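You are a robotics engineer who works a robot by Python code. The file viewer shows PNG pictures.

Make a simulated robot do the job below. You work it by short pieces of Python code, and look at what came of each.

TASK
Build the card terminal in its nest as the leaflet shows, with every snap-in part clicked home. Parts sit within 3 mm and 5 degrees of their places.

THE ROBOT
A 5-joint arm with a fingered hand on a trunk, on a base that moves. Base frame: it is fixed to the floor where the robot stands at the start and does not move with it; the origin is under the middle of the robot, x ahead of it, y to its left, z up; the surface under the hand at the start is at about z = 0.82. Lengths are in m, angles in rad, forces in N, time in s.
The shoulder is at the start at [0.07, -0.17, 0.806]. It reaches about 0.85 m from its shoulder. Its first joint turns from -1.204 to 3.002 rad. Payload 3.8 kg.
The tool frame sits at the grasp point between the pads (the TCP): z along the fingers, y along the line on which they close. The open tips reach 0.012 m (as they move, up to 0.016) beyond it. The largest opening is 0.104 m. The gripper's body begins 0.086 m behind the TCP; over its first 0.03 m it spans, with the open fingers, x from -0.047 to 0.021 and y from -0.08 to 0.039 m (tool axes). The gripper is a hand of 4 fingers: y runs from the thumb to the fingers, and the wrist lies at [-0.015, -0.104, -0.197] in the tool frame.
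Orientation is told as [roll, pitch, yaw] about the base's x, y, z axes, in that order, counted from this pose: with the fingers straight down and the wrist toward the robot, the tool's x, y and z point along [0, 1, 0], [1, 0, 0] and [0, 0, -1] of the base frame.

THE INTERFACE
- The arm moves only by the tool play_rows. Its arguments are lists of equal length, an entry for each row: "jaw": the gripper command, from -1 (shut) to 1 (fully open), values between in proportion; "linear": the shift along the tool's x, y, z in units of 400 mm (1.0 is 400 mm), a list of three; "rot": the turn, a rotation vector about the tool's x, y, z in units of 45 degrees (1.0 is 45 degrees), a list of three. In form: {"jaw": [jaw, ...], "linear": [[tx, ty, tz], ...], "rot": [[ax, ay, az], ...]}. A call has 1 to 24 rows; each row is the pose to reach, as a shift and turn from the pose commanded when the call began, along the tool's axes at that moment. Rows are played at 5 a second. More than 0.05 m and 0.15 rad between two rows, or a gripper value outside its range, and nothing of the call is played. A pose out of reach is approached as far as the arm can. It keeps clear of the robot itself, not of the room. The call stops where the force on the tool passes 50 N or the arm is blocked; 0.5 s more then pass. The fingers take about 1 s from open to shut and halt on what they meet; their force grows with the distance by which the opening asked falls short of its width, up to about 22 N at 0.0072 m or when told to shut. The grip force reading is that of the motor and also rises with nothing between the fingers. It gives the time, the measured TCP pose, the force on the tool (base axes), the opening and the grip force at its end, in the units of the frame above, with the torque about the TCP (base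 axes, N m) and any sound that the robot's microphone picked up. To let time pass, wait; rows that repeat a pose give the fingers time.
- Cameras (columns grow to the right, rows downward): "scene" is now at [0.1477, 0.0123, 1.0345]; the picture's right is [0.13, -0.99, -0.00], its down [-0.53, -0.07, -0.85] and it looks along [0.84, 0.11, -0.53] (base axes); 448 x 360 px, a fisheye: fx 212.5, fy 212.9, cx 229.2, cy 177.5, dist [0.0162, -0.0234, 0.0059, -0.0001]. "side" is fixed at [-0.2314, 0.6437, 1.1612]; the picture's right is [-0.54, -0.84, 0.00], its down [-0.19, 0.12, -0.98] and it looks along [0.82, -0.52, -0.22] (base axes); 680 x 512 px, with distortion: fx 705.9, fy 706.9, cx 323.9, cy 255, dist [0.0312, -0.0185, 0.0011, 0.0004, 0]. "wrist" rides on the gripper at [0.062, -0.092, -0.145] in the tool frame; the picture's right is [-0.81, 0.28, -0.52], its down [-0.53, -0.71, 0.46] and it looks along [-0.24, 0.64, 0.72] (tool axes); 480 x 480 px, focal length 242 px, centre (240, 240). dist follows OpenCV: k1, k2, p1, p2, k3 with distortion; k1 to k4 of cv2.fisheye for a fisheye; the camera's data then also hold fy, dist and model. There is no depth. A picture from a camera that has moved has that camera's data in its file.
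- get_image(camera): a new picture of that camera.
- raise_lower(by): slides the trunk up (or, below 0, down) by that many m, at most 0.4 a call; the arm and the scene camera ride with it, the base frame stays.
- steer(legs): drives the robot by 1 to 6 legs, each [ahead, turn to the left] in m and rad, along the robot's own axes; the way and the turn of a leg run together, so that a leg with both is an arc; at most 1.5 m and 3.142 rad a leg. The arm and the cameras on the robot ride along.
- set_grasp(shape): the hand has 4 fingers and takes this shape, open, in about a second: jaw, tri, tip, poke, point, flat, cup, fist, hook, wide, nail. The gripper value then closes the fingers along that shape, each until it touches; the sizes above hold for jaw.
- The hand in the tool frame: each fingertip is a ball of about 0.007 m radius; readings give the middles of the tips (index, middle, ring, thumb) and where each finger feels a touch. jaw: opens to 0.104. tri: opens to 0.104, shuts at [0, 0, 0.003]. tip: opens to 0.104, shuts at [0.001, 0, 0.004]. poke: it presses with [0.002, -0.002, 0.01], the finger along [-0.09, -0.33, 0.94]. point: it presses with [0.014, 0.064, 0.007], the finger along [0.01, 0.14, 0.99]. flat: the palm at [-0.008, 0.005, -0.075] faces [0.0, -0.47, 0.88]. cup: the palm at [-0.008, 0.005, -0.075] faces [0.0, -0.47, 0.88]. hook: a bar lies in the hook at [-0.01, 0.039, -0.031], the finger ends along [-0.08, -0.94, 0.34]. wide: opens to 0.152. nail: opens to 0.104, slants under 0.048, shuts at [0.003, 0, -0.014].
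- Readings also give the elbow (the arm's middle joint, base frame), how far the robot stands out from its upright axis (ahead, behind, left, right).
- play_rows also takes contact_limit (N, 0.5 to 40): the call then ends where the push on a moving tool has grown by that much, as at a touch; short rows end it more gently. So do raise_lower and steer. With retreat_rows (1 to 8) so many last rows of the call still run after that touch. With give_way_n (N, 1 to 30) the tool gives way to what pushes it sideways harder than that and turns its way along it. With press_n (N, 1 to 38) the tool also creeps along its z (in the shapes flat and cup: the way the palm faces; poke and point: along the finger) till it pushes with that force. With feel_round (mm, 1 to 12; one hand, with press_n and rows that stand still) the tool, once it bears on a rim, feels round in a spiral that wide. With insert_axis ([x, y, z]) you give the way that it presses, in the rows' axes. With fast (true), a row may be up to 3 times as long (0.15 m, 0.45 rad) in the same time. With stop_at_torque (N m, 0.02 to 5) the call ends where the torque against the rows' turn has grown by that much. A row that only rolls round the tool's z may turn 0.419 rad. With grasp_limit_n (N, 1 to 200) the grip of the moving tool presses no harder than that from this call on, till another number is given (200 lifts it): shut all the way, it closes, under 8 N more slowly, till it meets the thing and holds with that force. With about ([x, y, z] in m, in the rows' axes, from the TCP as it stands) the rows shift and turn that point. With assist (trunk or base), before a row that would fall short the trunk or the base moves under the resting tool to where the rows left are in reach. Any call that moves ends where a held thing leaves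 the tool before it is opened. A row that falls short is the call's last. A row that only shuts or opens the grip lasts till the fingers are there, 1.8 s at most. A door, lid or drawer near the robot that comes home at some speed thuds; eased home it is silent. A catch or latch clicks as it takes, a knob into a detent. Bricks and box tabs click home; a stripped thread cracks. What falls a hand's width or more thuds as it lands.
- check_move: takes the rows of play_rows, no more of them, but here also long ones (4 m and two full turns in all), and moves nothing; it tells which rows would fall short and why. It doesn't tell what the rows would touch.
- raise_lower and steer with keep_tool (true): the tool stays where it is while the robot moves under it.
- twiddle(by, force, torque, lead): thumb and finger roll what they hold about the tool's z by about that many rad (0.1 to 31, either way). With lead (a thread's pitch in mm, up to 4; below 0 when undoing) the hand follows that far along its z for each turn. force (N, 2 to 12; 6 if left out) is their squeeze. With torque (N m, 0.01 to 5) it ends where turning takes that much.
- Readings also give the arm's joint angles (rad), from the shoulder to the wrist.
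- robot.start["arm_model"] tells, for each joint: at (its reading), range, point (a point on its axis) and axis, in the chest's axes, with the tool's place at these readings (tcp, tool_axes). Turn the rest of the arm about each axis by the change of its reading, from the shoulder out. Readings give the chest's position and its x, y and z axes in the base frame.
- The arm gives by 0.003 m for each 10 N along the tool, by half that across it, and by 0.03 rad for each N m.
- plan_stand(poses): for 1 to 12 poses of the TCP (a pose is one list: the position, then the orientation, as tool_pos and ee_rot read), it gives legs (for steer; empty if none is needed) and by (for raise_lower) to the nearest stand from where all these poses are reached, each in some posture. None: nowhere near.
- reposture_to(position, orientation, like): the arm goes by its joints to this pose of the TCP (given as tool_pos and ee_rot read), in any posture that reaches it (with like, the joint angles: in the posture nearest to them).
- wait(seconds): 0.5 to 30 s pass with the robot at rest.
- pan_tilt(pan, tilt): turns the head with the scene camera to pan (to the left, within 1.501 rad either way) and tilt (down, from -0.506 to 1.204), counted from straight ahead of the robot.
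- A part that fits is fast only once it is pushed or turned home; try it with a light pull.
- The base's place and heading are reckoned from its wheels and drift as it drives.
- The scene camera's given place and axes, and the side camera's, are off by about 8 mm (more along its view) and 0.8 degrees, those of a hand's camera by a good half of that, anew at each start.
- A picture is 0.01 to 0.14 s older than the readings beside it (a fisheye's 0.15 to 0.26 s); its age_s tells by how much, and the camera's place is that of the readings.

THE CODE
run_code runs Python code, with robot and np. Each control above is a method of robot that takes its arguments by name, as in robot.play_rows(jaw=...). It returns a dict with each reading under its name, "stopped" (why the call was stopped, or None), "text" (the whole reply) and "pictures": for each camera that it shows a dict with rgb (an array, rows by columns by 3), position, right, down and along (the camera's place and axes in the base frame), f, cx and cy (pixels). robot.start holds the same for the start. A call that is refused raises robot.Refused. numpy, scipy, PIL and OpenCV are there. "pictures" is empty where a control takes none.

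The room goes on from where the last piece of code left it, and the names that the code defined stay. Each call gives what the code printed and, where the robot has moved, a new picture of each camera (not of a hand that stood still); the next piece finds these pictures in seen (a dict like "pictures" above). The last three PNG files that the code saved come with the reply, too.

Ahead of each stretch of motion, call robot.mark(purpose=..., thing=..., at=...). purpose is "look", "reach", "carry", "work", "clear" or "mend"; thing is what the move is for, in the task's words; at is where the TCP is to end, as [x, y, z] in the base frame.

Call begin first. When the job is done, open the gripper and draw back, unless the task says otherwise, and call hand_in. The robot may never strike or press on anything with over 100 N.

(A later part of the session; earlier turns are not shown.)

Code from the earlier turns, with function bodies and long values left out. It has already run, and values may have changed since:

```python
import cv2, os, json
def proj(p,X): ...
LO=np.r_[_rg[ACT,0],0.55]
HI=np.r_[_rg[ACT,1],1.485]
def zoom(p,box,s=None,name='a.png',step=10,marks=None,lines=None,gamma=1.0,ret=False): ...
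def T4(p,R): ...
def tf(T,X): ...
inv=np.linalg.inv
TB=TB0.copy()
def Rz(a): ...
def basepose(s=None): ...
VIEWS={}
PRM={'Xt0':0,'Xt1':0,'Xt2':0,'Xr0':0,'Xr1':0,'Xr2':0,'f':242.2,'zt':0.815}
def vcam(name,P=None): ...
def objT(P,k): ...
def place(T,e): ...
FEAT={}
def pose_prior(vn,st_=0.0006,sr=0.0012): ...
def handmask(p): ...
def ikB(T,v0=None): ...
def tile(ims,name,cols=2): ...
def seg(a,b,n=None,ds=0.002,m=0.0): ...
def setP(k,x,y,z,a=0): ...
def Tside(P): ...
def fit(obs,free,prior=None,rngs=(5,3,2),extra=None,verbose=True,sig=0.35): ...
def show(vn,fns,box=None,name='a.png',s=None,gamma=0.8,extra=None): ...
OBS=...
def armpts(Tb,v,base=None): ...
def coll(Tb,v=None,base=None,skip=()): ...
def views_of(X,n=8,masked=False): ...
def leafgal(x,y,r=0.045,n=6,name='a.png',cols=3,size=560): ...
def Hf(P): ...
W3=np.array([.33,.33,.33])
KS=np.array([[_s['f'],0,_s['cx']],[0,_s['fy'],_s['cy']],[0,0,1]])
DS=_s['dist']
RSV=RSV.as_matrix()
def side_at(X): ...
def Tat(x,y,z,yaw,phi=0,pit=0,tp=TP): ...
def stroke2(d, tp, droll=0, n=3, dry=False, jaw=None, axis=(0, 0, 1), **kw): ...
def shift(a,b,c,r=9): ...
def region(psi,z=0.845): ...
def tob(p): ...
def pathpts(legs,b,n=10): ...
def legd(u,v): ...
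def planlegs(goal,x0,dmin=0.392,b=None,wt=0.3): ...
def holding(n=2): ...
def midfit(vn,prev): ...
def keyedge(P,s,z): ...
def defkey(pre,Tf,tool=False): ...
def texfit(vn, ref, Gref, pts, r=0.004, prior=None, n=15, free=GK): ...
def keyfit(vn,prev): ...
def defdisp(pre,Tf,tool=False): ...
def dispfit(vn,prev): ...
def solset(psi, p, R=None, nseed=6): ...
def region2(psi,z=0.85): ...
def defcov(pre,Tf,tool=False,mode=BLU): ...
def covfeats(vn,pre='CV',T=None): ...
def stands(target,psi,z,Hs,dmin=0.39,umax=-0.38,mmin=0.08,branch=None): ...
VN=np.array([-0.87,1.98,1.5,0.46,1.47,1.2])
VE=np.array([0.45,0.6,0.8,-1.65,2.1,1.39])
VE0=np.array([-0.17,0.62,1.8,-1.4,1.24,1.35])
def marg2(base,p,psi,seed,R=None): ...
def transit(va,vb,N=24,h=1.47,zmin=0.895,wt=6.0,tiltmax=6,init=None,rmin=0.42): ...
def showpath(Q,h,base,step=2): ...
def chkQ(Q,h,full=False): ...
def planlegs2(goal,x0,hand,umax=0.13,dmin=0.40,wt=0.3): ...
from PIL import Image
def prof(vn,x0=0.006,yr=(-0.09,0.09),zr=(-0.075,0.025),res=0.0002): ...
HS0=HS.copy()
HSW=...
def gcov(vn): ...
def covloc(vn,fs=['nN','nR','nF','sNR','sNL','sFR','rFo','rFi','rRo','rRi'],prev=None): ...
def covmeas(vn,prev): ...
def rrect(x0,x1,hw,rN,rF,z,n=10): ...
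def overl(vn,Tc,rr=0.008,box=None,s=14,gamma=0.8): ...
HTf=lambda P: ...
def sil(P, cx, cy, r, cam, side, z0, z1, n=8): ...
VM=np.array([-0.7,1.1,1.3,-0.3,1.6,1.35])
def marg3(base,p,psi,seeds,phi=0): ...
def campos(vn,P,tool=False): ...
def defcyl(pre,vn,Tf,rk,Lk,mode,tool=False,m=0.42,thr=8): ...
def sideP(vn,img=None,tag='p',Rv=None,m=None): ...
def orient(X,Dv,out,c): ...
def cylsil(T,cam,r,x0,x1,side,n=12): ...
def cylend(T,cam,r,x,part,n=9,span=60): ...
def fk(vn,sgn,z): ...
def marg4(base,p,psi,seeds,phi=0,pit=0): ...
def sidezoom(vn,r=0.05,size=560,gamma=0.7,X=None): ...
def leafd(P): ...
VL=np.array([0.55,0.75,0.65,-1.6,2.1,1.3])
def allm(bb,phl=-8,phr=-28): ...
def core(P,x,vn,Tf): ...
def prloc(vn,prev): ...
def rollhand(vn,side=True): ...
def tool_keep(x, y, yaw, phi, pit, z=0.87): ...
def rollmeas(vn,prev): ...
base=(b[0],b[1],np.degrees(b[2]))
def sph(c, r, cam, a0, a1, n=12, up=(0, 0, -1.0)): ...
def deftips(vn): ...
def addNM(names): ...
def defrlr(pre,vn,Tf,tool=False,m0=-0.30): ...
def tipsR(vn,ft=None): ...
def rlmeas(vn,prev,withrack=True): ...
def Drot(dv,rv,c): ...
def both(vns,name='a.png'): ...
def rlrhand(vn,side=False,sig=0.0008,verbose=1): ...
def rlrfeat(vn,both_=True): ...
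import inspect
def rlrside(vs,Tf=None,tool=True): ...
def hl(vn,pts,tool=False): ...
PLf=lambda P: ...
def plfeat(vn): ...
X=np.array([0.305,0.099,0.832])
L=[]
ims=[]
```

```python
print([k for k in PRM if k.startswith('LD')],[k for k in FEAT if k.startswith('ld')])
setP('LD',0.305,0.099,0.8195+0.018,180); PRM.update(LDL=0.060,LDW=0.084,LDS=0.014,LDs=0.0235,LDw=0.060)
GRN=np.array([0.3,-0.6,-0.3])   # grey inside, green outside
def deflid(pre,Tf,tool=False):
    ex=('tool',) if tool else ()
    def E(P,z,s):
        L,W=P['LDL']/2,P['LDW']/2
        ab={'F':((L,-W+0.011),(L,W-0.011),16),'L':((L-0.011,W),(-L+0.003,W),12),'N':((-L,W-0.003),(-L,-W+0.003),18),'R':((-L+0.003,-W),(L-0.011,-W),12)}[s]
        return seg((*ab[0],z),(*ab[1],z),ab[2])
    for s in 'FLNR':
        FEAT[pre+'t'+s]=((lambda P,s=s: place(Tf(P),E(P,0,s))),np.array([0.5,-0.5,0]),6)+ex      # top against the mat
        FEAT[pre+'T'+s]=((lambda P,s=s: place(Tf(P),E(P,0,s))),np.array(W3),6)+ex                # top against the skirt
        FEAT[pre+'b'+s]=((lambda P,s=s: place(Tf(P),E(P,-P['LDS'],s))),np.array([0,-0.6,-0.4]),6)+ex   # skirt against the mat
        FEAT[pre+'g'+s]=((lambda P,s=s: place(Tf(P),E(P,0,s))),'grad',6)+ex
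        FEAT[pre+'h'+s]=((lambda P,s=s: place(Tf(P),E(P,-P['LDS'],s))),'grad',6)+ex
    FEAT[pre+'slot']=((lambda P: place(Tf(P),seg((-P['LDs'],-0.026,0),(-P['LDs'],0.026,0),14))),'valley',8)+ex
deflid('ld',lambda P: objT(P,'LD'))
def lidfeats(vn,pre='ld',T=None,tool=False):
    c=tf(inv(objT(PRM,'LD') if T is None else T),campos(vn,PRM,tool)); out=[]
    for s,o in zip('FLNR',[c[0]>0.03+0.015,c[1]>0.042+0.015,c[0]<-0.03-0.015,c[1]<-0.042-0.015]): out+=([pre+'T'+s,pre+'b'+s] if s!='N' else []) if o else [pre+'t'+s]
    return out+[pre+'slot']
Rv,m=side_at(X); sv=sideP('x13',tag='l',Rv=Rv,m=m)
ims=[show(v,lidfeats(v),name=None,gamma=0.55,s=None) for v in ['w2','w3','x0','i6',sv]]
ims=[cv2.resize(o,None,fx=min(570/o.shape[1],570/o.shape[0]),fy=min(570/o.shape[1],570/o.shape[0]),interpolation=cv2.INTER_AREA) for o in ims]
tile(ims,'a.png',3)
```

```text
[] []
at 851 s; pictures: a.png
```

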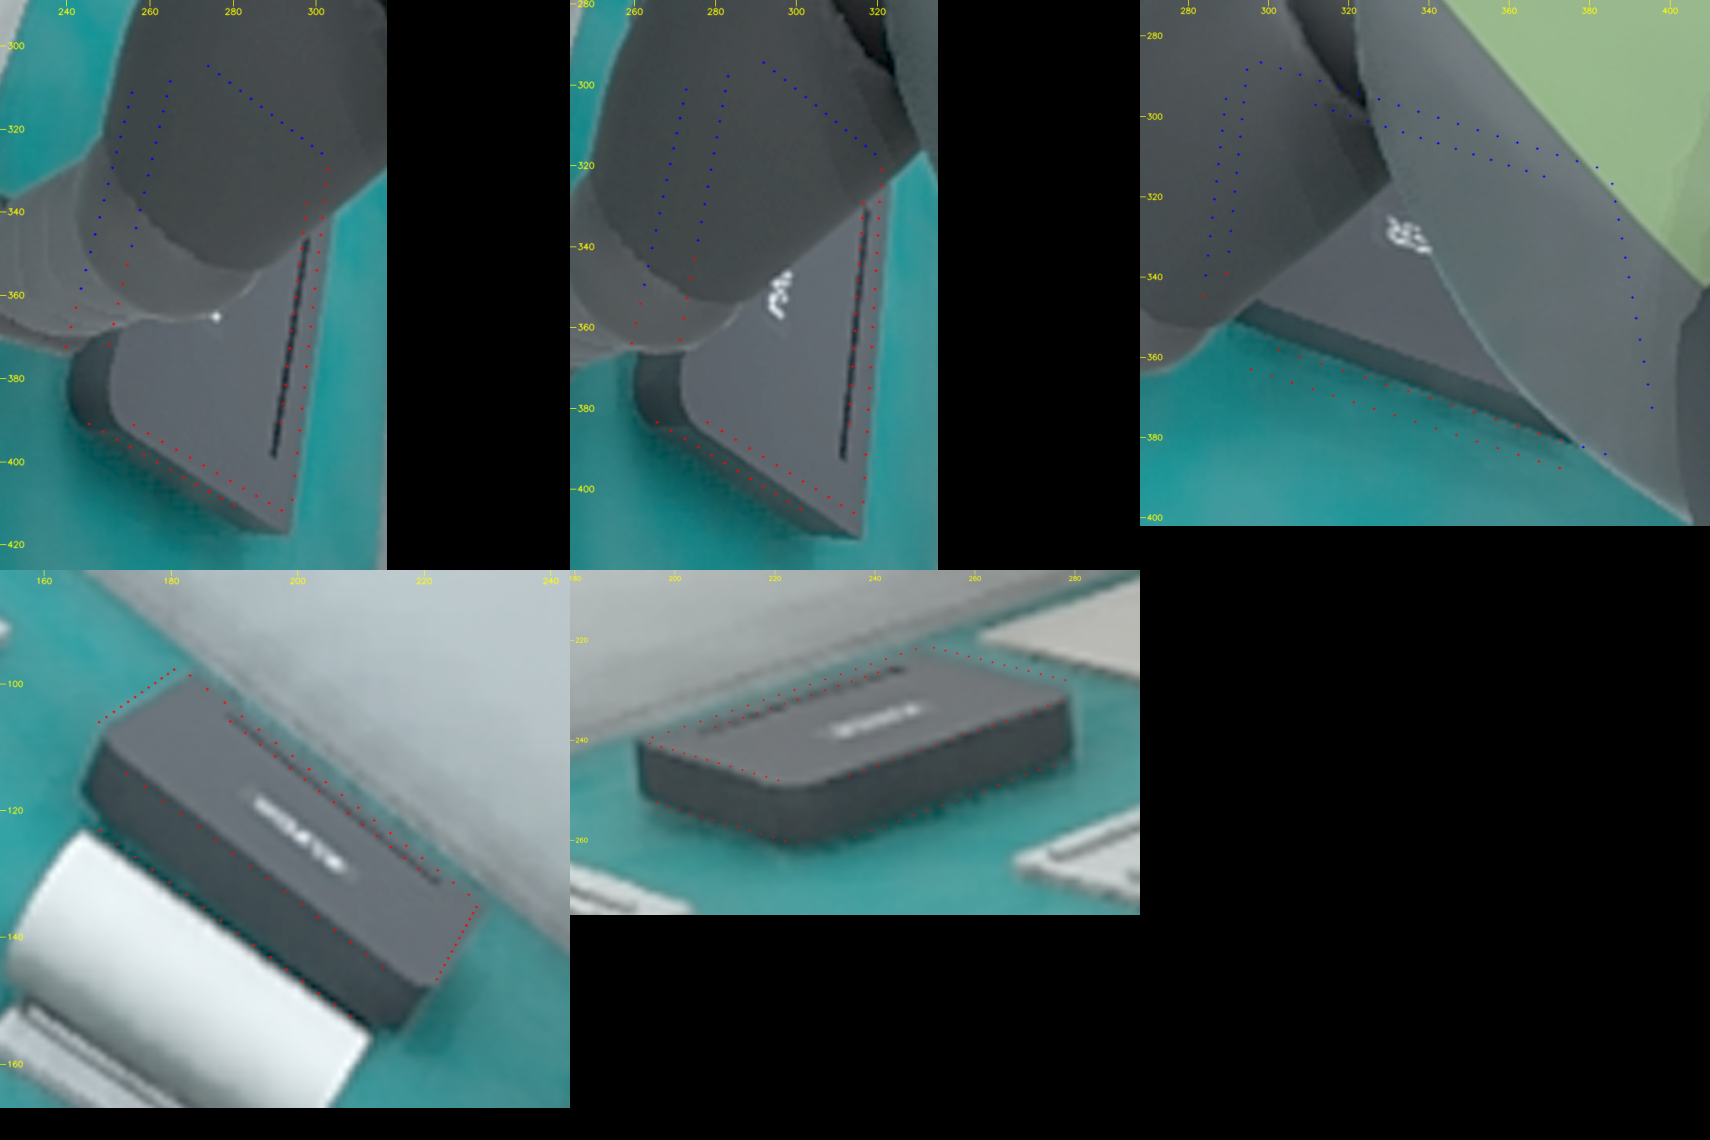

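```python
setP('LD',0.3075,0.098,0.8195+0.018,175)
def maskrect(vn,box):
    p=VIEWS[vn]; m=handmask(p).copy(); p['mask0']=p.get('mask0',m.copy()); x0,y0,x1,y1=box; m[y0:y1,x0:x1]=1; p['mask']=m
def maskp2(vn,pts):
    p=VIEWS[vn]; m=handmask(p).copy(); p['mask0']=p.get('mask0',m.copy()); cv2.fillPoly(m,[np.array(pts,np.int32)],1); p['mask']=m
TH=[(205,330),(205,368),(245,376),(275,370),(290,359),(335,322),(345,350),(410,420),(480,420),(480,200),(280,200),(245,320)]
for v in ['w2','w3','x0','x7']: maskp2(v,TH)
for v in ['x7']:
    for k in pose_prior(v): PRM[k]=PRM.get(k.replace(v,'x6'),PRM.get(k.replace(v,'x0'),0))
vs=['w2','w3','x0','x7','i6',sv]
kl=['LDx','LDy','LDz','LDa','LDp','LDr','LDL','LDW','LDS','LDs']
pr={'LDx':(0.3075,0.005),'LDy':(0.098,0.005),'LDz':(0.8375,0.004),'LDa':(np.radians(175),0.1),'LDp':(0,0.05),'LDr':(0,0.02),'LDL':(0.060,0.002),'LDW':(0.084,0.0005),'LDS':(0.014,0.003),'LDs':(0.0235,0.002)}
for v in ['w2','w3','x0','i6']: pr.update({k:(PRM[k],s_) for k,(m_,s_) in pose_prior(v,0.0005,0.001).items()})
pr.update({k:(PRM[k],s_) for k,(m_,s_) in pose_prior('x7',0.002,0.003).items()})
obs=[(v,f) for v in vs for f in lidfeats(v) if not (v=='i6' and f in ('ldbF','ldtN'))]
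fit(obs,list(pr),pr,rngs=(4,3,2,1.5))
ims=[show(v,lidfeats(v),name=None,gamma=0.55,s=None) for v in vs]
ims=[cv2.resize(o,None,fx=min(570/o.shape[1],570/o.shape[0]),fy=min(570/o.shape[1],570/o.shape[0]),interpolation=cv2.INTER_AREA) for o in ims]
tile(ims,'a.png',3); show(sv,lidfeats(sv),name='b.png',gamma=0.5,s=14);
```

```text
w2:ldTF 0/16 0.00 | w2:ldbF 0/16 0.00 | w2:ldTL 11/12 0.10 | w2:ldbL 2/12 0.08 | w2:ldtN 14/18 0.07 | w2:ldtR 0/12 0.00 | w2:ldslot 10/14 0.13 | w3:ldTF 0/16 0.00 | w3:ldbF 0/16 0.00 | w3:ldTL 12/12 0.18 | w3:ldbL 3/12 0.13 | w3:ldtN 16/18 0.08 | w3:ldtR 0/12 0.00 | w3:ldslot 13/14 0.10 | x0:ldTF 10/16 0.14 | x0:ldbF 15/16 0.18 | x0:ldtL 0/12 0.00 | x0:ldtN 0/18 0.00 | x0:ldTR 0/12 0.00 | x0:ldbR 0/12 0.00 | x0:ldslot 0/14 0.00 | x7:ldTF 16/16 0.08 | x7:ldbF 16/16 0.06 | x7:ldtL 12/12 0.15 | x7:ldtN 5/18 0.19 | x7:ldTR 1/12 0.06 | x7:ldbR 2/12 0.57 | x7:ldslot 4/14 0.07 | i6:ldTF 16/16 0.16 | i6:ldTL 2/12 0.34 | i6:ldbL 6/12 0.26 | i6:ldtR 12/12 0.08 | i6:ldslot 14/14 0.25 | x13l:ldTF 16/16 0.17 | x13l:ldbF 3/16 1.45 | x13l:ldtL 12/12 0.15 | x13l:ldtN 17/18 0.87 | x13l:ldTR 12/12 0.28 | x13l:ldbR 11/12 0.44 | x13l:ldslot 14/14 0.28
LDx=311.35(0.36)  LDy=97.34(0.26)  LDz=835.34(0.16)  LDa=177.65(0.20)  LDp=0.05(0.25)  LDr=-0.31(0.17)  LDL=59.55(0.41)  LDW=84.22(0.27)  LDS=14.17(0.28)  LDs=20.88(0.23)
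at 851 s; pictures: a.png, b.png
```

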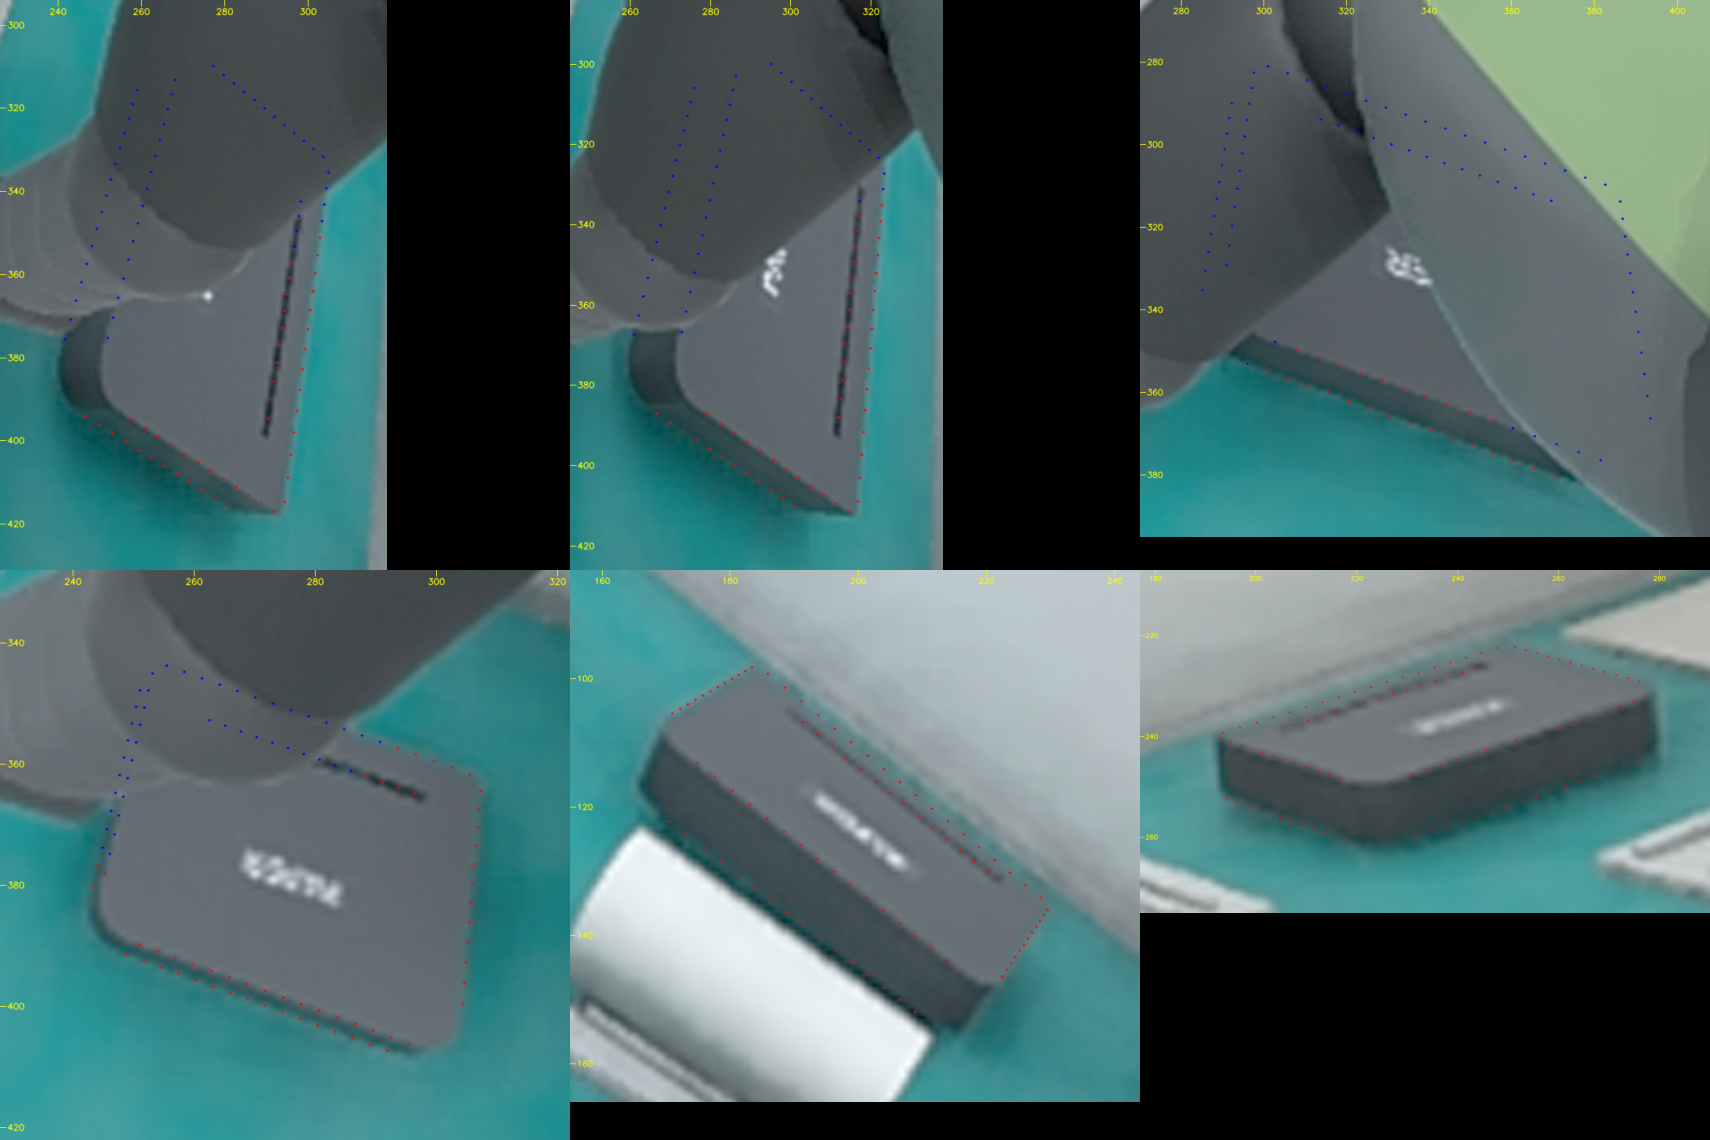

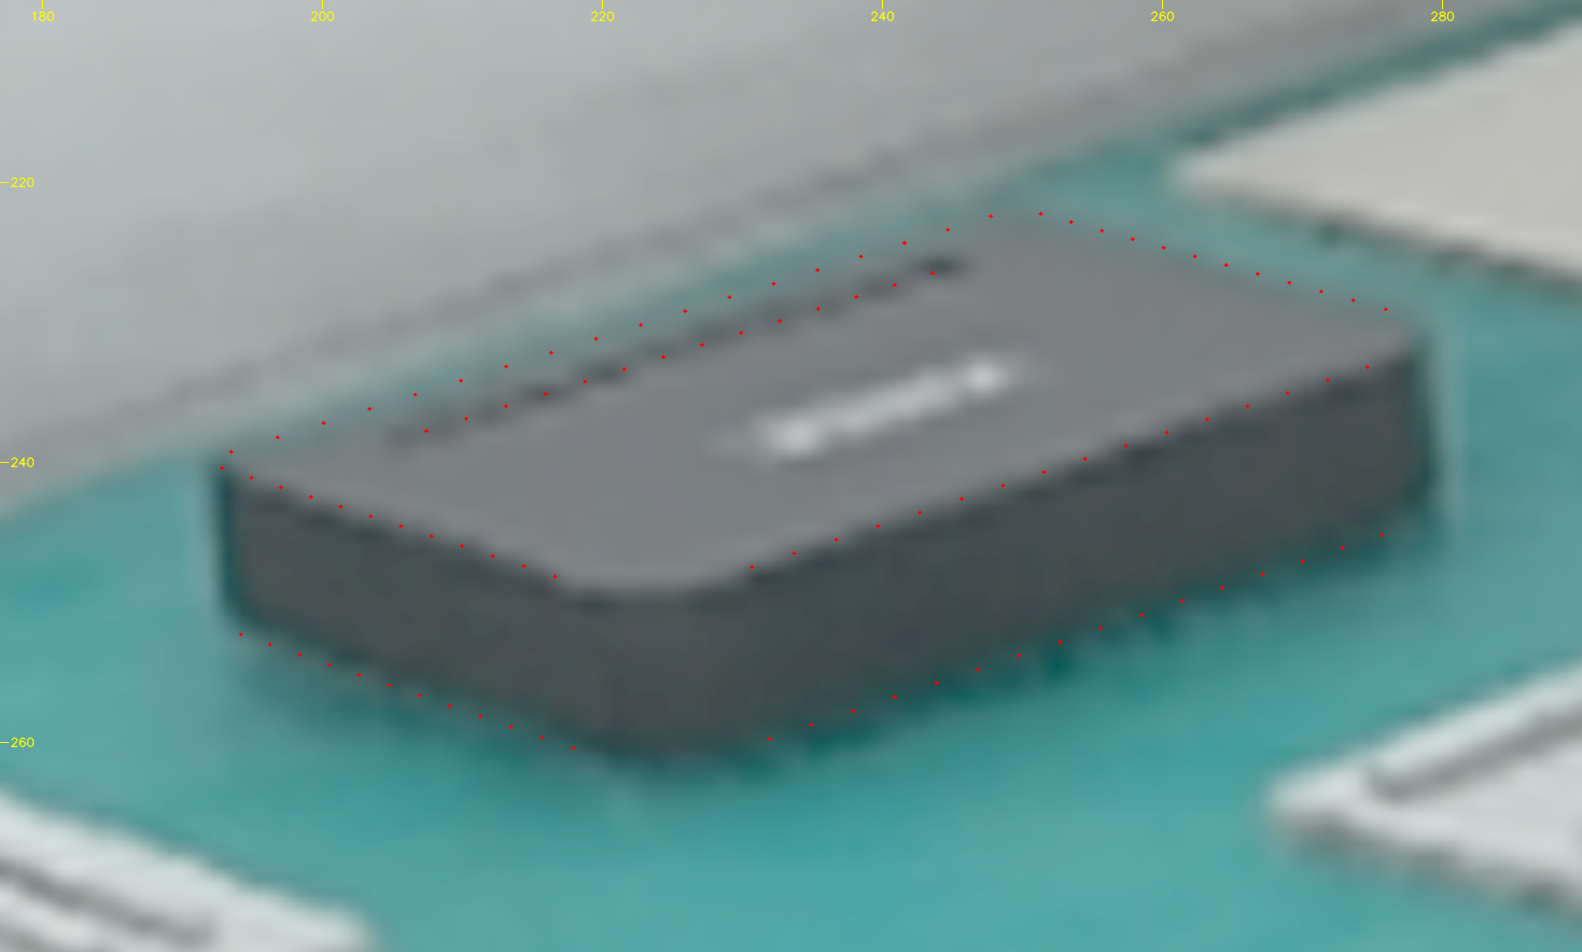

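```python
HS=np.vstack([HSW,HS0[3:4],HS0[6:10],HS0[13:]])
OBS['lid']=(0.3113,0.0973,0.030,0.042,-2.35,0.016); OBS['lbase']=(0.27,-0.2,0.095,0.212,0,0.003); OBS['housing']=(0,0,0.098,0.042,0,0.044)
print(base, basepose())
base=basepose() if False else base
for phi in [-8,-5,-3,0,3,5]:
    m1,v1=marg4(base,[0.309,0.0973,0.8355],-92.35,[VL,VE0,VE],phi,-0.4); m2,v2=marg4(base,[0.070,0,0.8695],89.56,[VN,VM],phi,-0.4)
    T1=Tat(0.309,0.0973,0.8355,-92.35,phi,-0.4,tp=[0,0,0]); T2=Tat(0.070,0,0.8695,89.56,phi,-0.4,tp=[0,0,0])
    print(phi,round(m1,2),None if v1 is None else (v1.round(2),coll(T1,v1,base,skip=('lid','mat'))),'|',round(m2,2),None if v2 is None else (v2.round(2),coll(T2,v2,base,skip=('housing',))))
```

```text
(np.float64(-0.45837541055879644), np.float64(0.12215620529929702), np.float64(60.74129001298394)) [-0.4582  0.1216  1.0613]
-8 0.27 (array([ 0.6 ,  0.79,  0.52, -1.54,  2.12,  1.29]), (0.0011, 'wall', 21)) | 0.1 (array([-1.14,  1.3 ,  1.25,  0.73,  0.93,  1.38]), (0.0271, 'nest', 6))
-5 0.25 (array([ 0.65,  0.81,  0.5 , -1.59,  2.06,  1.28]), (-0.0073, 'wall', 21)) | 0.13 (array([-1.13,  1.27,  1.27,  0.68,  0.88,  1.39]), (0.0271, 'nest', 6))
-3 0.19 (array([ 0.68,  0.82,  0.5 , -1.64,  2.01,  1.26]), (-0.0128, 'wall', 21)) | 0.15 (array([-1.11,  1.25,  1.29,  0.64,  0.84,  1.39]), (0.0271, 'nest', 6))
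0 0.01 (array([ 0.72,  0.85,  0.53, -1.73,  1.94,  1.23]), (-0.021, 'wall', 21)) | 0.19 (array([-1.1 ,  1.21,  1.3 ,  0.59,  0.78,  1.4 ]), (0.0271, 'nest', 6))
3 -1 None | 0.23 (array([-1.07,  1.17,  1.31,  0.54,  0.72,  1.41]), (0.0269, 'nest', 0))
5 -1 None | 0.21 (array([-1.06,  1.15,  1.32,  0.51,  0.68,  1.41]), (0.0266, 'nest', 0))
at 851 s; pictures: none, as the robot has not moved
```

```python
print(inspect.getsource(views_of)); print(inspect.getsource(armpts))
# views that see the wall sign
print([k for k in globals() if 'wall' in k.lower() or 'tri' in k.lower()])
print([ (k,VIEWS[k]['stand']) for k in VIEWS if 'stand' in VIEWS[k]][:400:4])
p=robot.get_image(camera='scene')['pictures']['scene']; Image.fromarray(cv2.resize(p['rgb'],None,fx=3,fy=3,interpolation=cv2.INTER_CUBIC)).save('a.png')
Image.fromarray(cv2.resize(VIEWS['x13']['side']['rgb'],None,fx=2.2,fy=2.2,interpolation=cv2.INTER_CUBIC)).save('b.png')
```

```text
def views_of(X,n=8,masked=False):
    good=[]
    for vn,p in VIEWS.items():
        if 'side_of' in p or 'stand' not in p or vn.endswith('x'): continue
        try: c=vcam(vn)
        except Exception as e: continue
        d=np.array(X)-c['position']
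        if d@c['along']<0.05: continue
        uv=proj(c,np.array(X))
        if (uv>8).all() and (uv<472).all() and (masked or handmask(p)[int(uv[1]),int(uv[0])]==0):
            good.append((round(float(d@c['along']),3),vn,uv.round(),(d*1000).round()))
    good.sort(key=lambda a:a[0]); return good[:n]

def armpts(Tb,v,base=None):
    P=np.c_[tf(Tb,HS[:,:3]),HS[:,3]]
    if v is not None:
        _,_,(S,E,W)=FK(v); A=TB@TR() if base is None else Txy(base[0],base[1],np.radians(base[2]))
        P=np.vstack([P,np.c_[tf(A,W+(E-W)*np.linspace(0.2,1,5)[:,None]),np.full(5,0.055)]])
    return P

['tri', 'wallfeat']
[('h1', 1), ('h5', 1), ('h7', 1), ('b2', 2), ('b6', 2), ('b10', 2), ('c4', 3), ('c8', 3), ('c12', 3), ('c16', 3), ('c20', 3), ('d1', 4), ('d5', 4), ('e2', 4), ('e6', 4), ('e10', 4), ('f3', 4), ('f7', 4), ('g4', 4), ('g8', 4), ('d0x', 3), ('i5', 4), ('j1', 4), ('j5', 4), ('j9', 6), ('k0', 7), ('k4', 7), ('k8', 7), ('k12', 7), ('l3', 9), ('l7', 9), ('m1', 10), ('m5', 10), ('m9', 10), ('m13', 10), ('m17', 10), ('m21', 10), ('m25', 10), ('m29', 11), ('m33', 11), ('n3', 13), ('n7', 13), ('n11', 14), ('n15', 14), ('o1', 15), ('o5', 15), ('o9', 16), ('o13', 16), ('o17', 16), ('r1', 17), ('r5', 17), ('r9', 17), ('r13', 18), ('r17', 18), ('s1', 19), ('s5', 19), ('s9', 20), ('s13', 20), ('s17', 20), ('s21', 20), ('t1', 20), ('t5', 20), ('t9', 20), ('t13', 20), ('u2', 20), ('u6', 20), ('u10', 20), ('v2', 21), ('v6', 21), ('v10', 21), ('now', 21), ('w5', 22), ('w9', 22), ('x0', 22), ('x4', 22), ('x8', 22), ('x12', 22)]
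at 851 s; pictures: a.png, b.png
```

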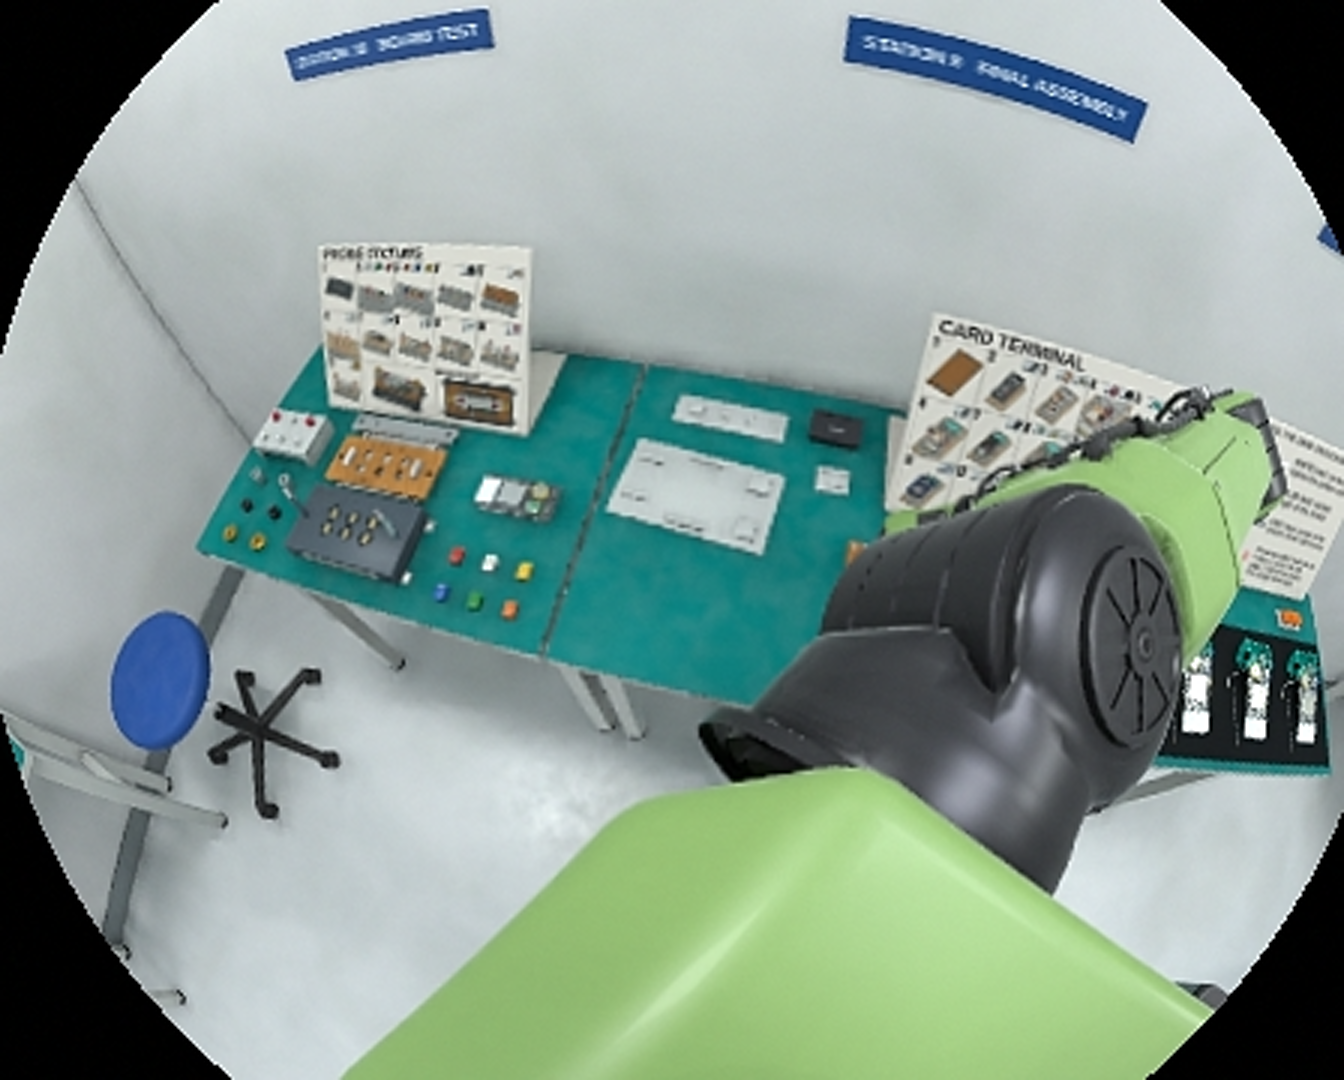

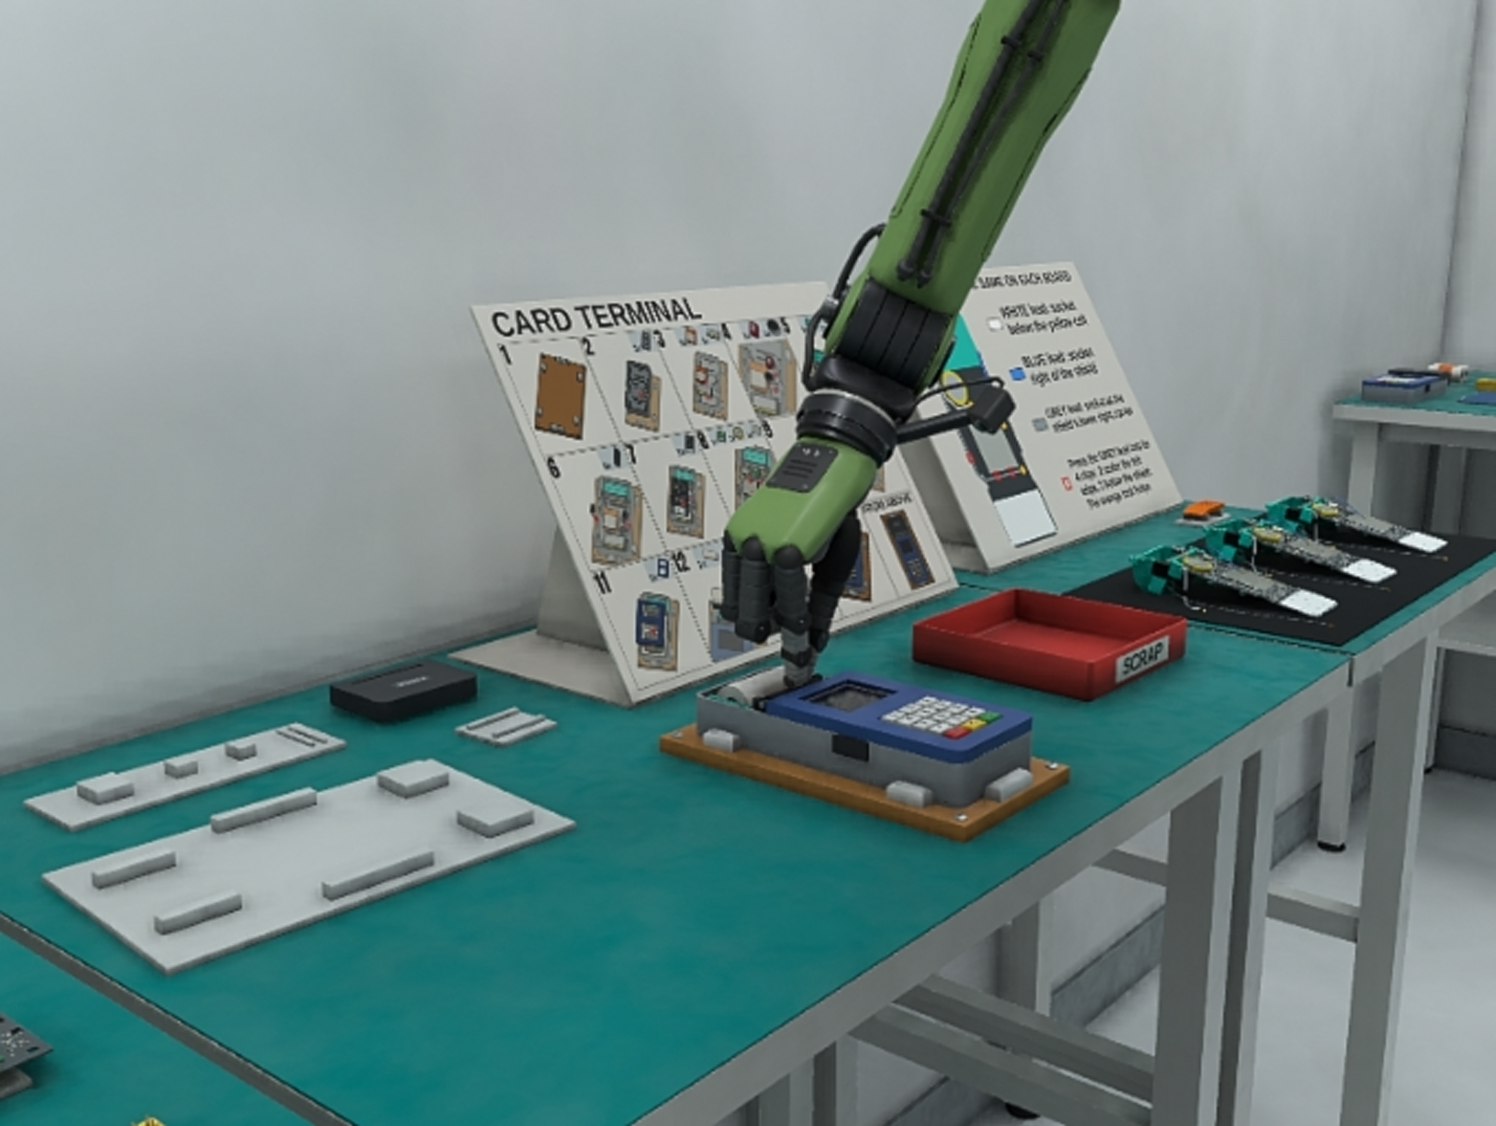

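```python
img=VIEWS['x13']['side']['rgb']
zoom(img,(440,340,680,512),6.5,'a.png',20,gamma=0.7)
for Xs in [[0.43,0.2,1.5],[0.43,-0.2,1.5]]:
    print(views_of(np.array(Xs),12))
```

```text
[]
[]
at 851 s; pictures: a.png
```

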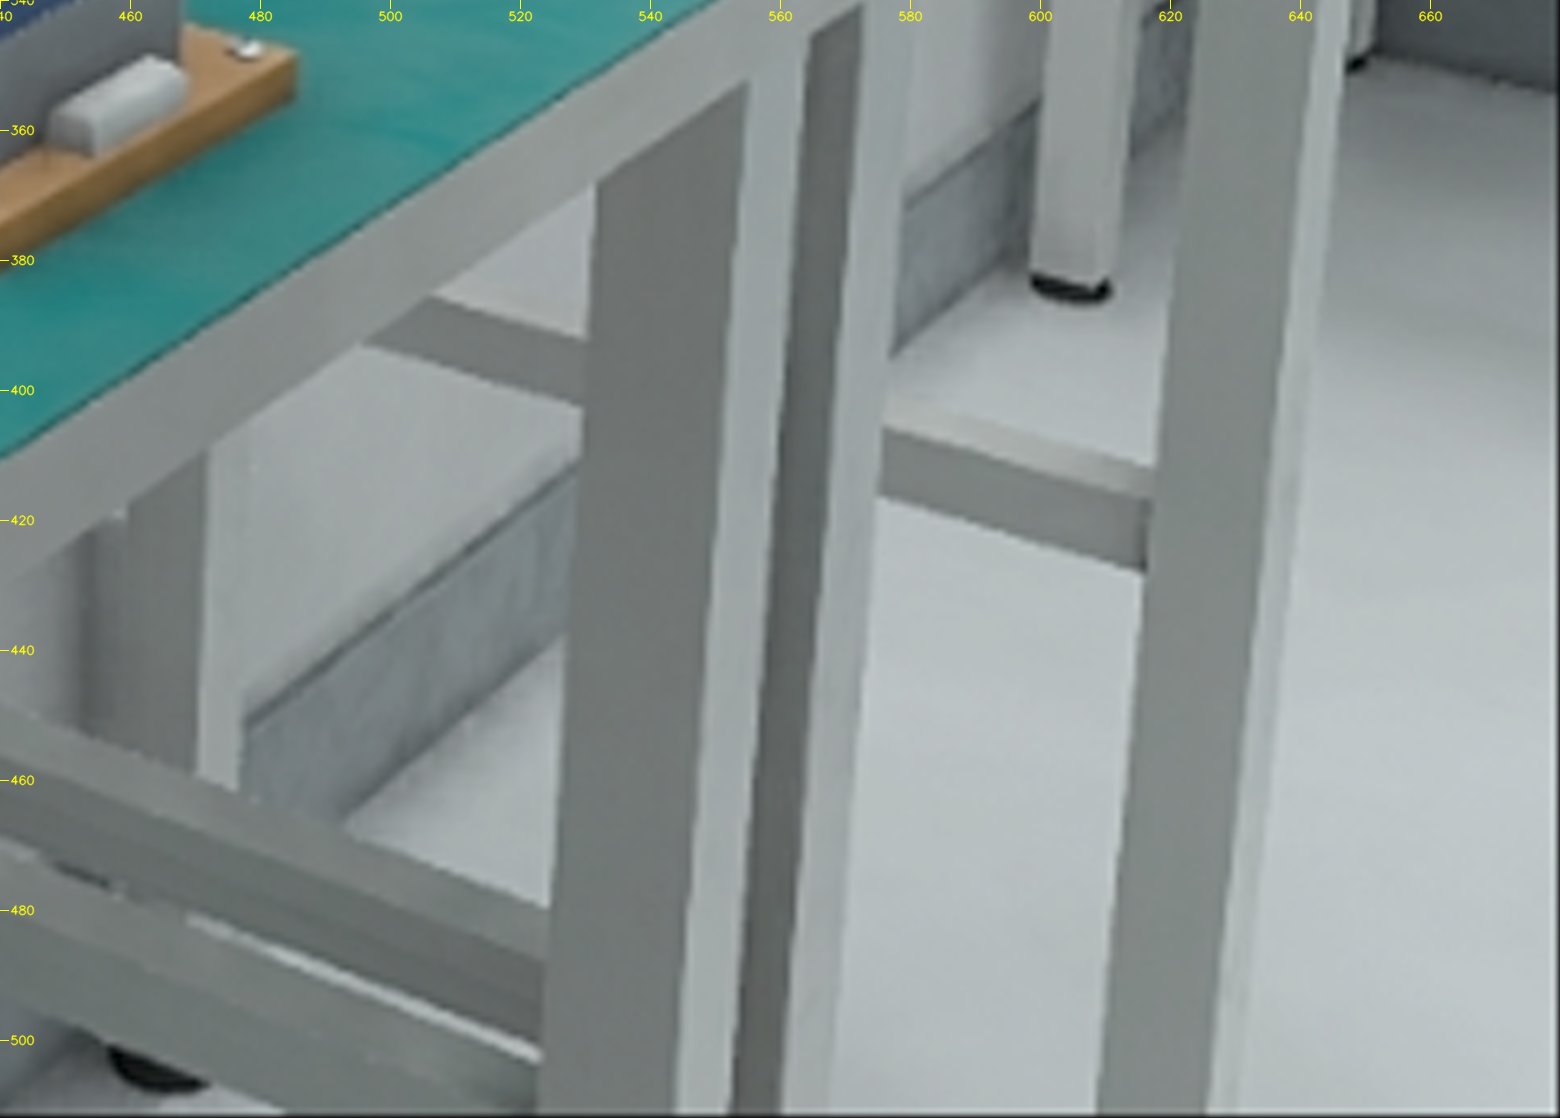

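```python
def sideray(px):
    n=cv2.undistortPoints(np.array([[px]],float),KS,DS)[0,0]; d=Tside(PRM)[:3,:3]@RSV.T@np.r_[n,1.0]; return Tside(PRM)[:3,3],d
def sidebp(px,z):
    c,d=sideray(px); return c+d*(z-c[2])/d[2]
for px in [(493,466),(510,452),(526.5,438),(577.5,395),(598,377.5),(613.5,365.5),(441,512)]: print('skirting foot',px,sidebp(px,0).round(3))
for px in [(477.5,452.5),(529,411.5),(579,372),(599.5,356)]: print('skirting top',px,sidebp(px,0.10).round(3))
for px in [(0,352.5),(91,326),(182,300.5),(240,283.5)]: print('bench edge',px,sidebp(px,0.8195).round(3))
zoom(img,(0,270,260,370),6,'a.png',20,gamma=0.8)
```

```text
skirting foot (493, 466) [ 0.388 -1.138  0.   ]
skirting foot (510, 452) [ 0.386 -1.253  0.   ]
skirting foot (526.5, 438) [ 0.386 -1.377  0.   ]
skirting foot (577.5, 395) [ 0.385 -1.826  0.   ]
skirting foot (598, 377.5) [ 0.385 -2.046  0.   ]
skirting foot (613.5, 365.5) [ 0.381 -2.217  0.   ]
skirting foot (441, 512) [ 0.384 -0.819  0.   ]
skirting top (477.5, 452.5) [ 0.381 -1.016  0.1  ]
skirting top (529, 411.5) [ 0.381 -1.372  0.1  ]
skirting top (579, 372) [ 0.381 -1.812  0.1  ]
skirting top (599.5, 356) [ 0.38  -2.028  0.1  ]
bench edge (0, 352.5) [0.39  0.342 0.82 ]
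bench edge (91, 326) [0.392 0.206 0.82 ]
bench edge (182, 300.5) [0.389 0.04  0.82 ]
bench edge (240, 283.5) [ 0.391 -0.092  0.82 ]
at 851 s; pictures: a.png
```

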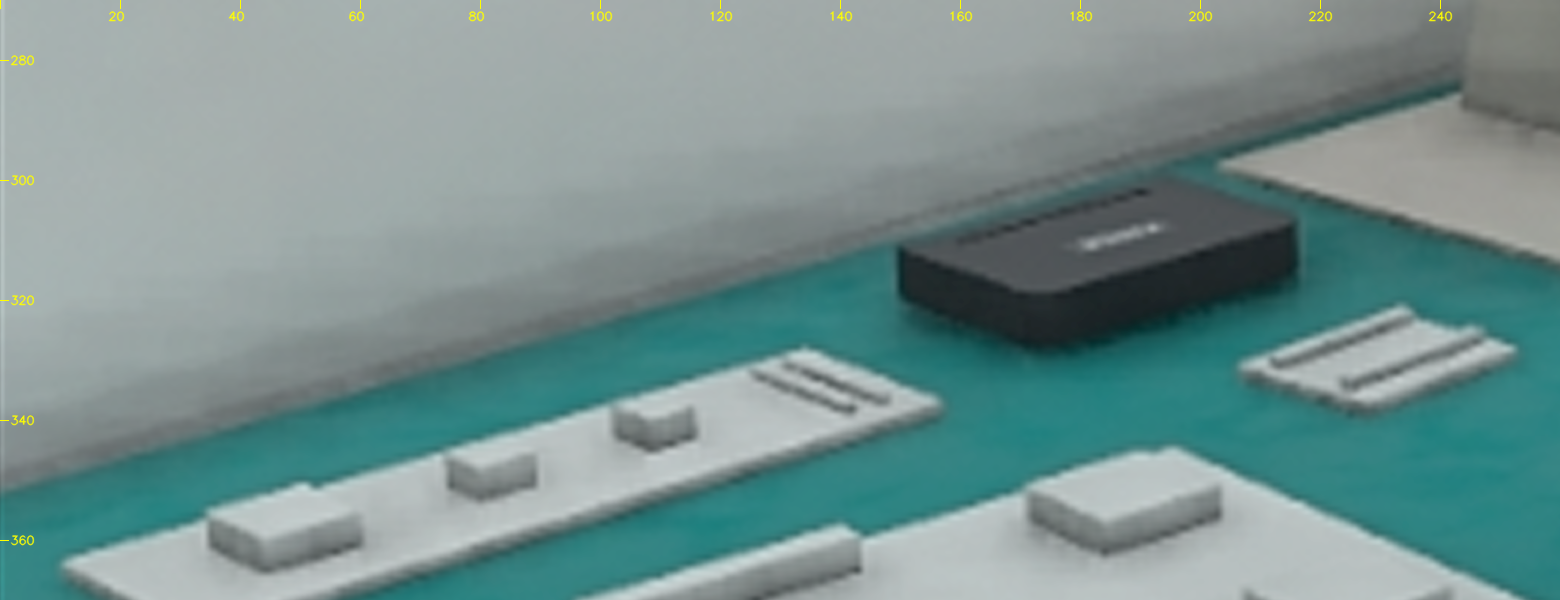

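```python
def lidpose(phi,off,pit=-0.4,dz=0.0):
    Tl=objT(PRM,'LD'); p=tf(Tl,np.array([off,0,0])); T1=Tat(p[0],p[1],p[2]+dz,np.degrees(PRM['LDa'])+90,phi,pit,tp=[0,0,0.0035])
    T1=T4(T1[:3,3]+[0,0,-0.0035+0.0],T1[:3,:3])
    Ts=HTf(PRM)@T4([0.06825,0,0.040],np.eye(3))@inv(T4(Tl[:3,3],Rz(PRM['LDa'])))@T1
    return T1,Ts
for phi in [-5,-6,-7,-8]:
  for off in [0.005,0.008]:
    T1,T2=lidpose(phi,off)
    v1=ikB(inv(TB)@T1,VL); v2=ikB(inv(TB)@T2,np.array([-1.13,1.27,1.27,0.68,0.88,1.39]))
    P=armpts(T1,v1); wd=0.398-(P[:,0]+P[:,3]).max()
    worst=min(ikB(inv(TB)@Drot([0,0,0],rv,T2[:3,3])@T2,v2)[0] for rv in [(1.5,0,0),(-1.5,0,0),(0,1.5,0),(0,-1.5,0),(0,0,1.5),(0,0,-1.5)])
    print(phi,off,(T1[:3,3]*1000).round(1),v1.round(3),'wall %.1f'%(wd*1000),'leaf %.1f'%((leafd(P[:,:3])-P[:,3]).min()*1000),'|',(T2[:3,3]*1000).round(1),v2.round(3),'worst v0 %.3f'%worst)
print(LO,HI)
```

```text
-5 0.005 [306.   97.6 835.3] [ 0.644  0.8    0.489 -1.572  2.066  1.284] wall 8.7 leaf 57.4 | [ 73.5  -0.6 869.4] [-1.124  1.272  1.264  0.685  0.884  1.384] worst v0 -1.139
-5 0.008 [303.1  97.7 835.3] [ 0.638  0.792  0.478 -1.557  2.076  1.292] wall 11.7 leaf 56.7 | [ 76.5  -0.6 869.4] [-1.122  1.277  1.256  0.693  0.889  1.382] worst v0 -1.137
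-6 0.005 [306.   97.6 835.3] [ 0.628  0.794  0.494 -1.554  2.088  1.29 ] wall 11.5 leaf 57.2 | [ 73.6  -0.6 869.4] [-1.13   1.283  1.257  0.704  0.903  1.381] worst v0 -1.144
-6 0.008 [303.   97.7 835.3] [ 0.622  0.786  0.484 -1.54   2.097  1.298] wall 14.5 leaf 56.5 | [ 76.6  -0.6 869.4] [-1.128  1.287  1.249  0.712  0.907  1.379] worst v0 -1.142
-7 0.005 [305.9  97.6 835.3] [ 0.612  0.788  0.501 -1.538  2.109  1.296] wall 14.4 leaf 56.9 | [ 73.7  -0.6 869.4] [-1.135  1.293  1.25   0.723  0.921  1.378] worst v0 -1.149
-7 0.008 [302.9  97.7 835.3] [ 0.606  0.78   0.493 -1.525  2.118  1.303] wall 17.4 leaf 56.3 | [ 76.7  -0.6 869.4] [-1.133  1.298  1.242  0.731  0.926  1.376] worst v0 -1.147
-8 0.005 [305.9  97.6 835.3] [ 0.596  0.782  0.511 -1.524  2.131  1.301] wall 17.3 leaf 56.7 | [ 73.7  -0.6 869.4] [-1.14   1.303  1.243  0.743  0.939  1.375] worst v0 -1.154
-8 0.008 [302.9  97.7 835.3] [ 0.589  0.775  0.503 -1.512  2.14   1.308] wall 20.3 leaf 56.1 | [ 76.7  -0.6 869.4] [-1.138  1.307  1.235  0.751  0.943  1.373] worst v0 -1.152
[-1.1519 -0.4014  0.0349 -2.0071 -3.002   0.55  ] [2.9671 2.5656 2.5133 2.0071 3.002  1.485 ]
at 851 s; pictures: none, as the robot has not moved
```

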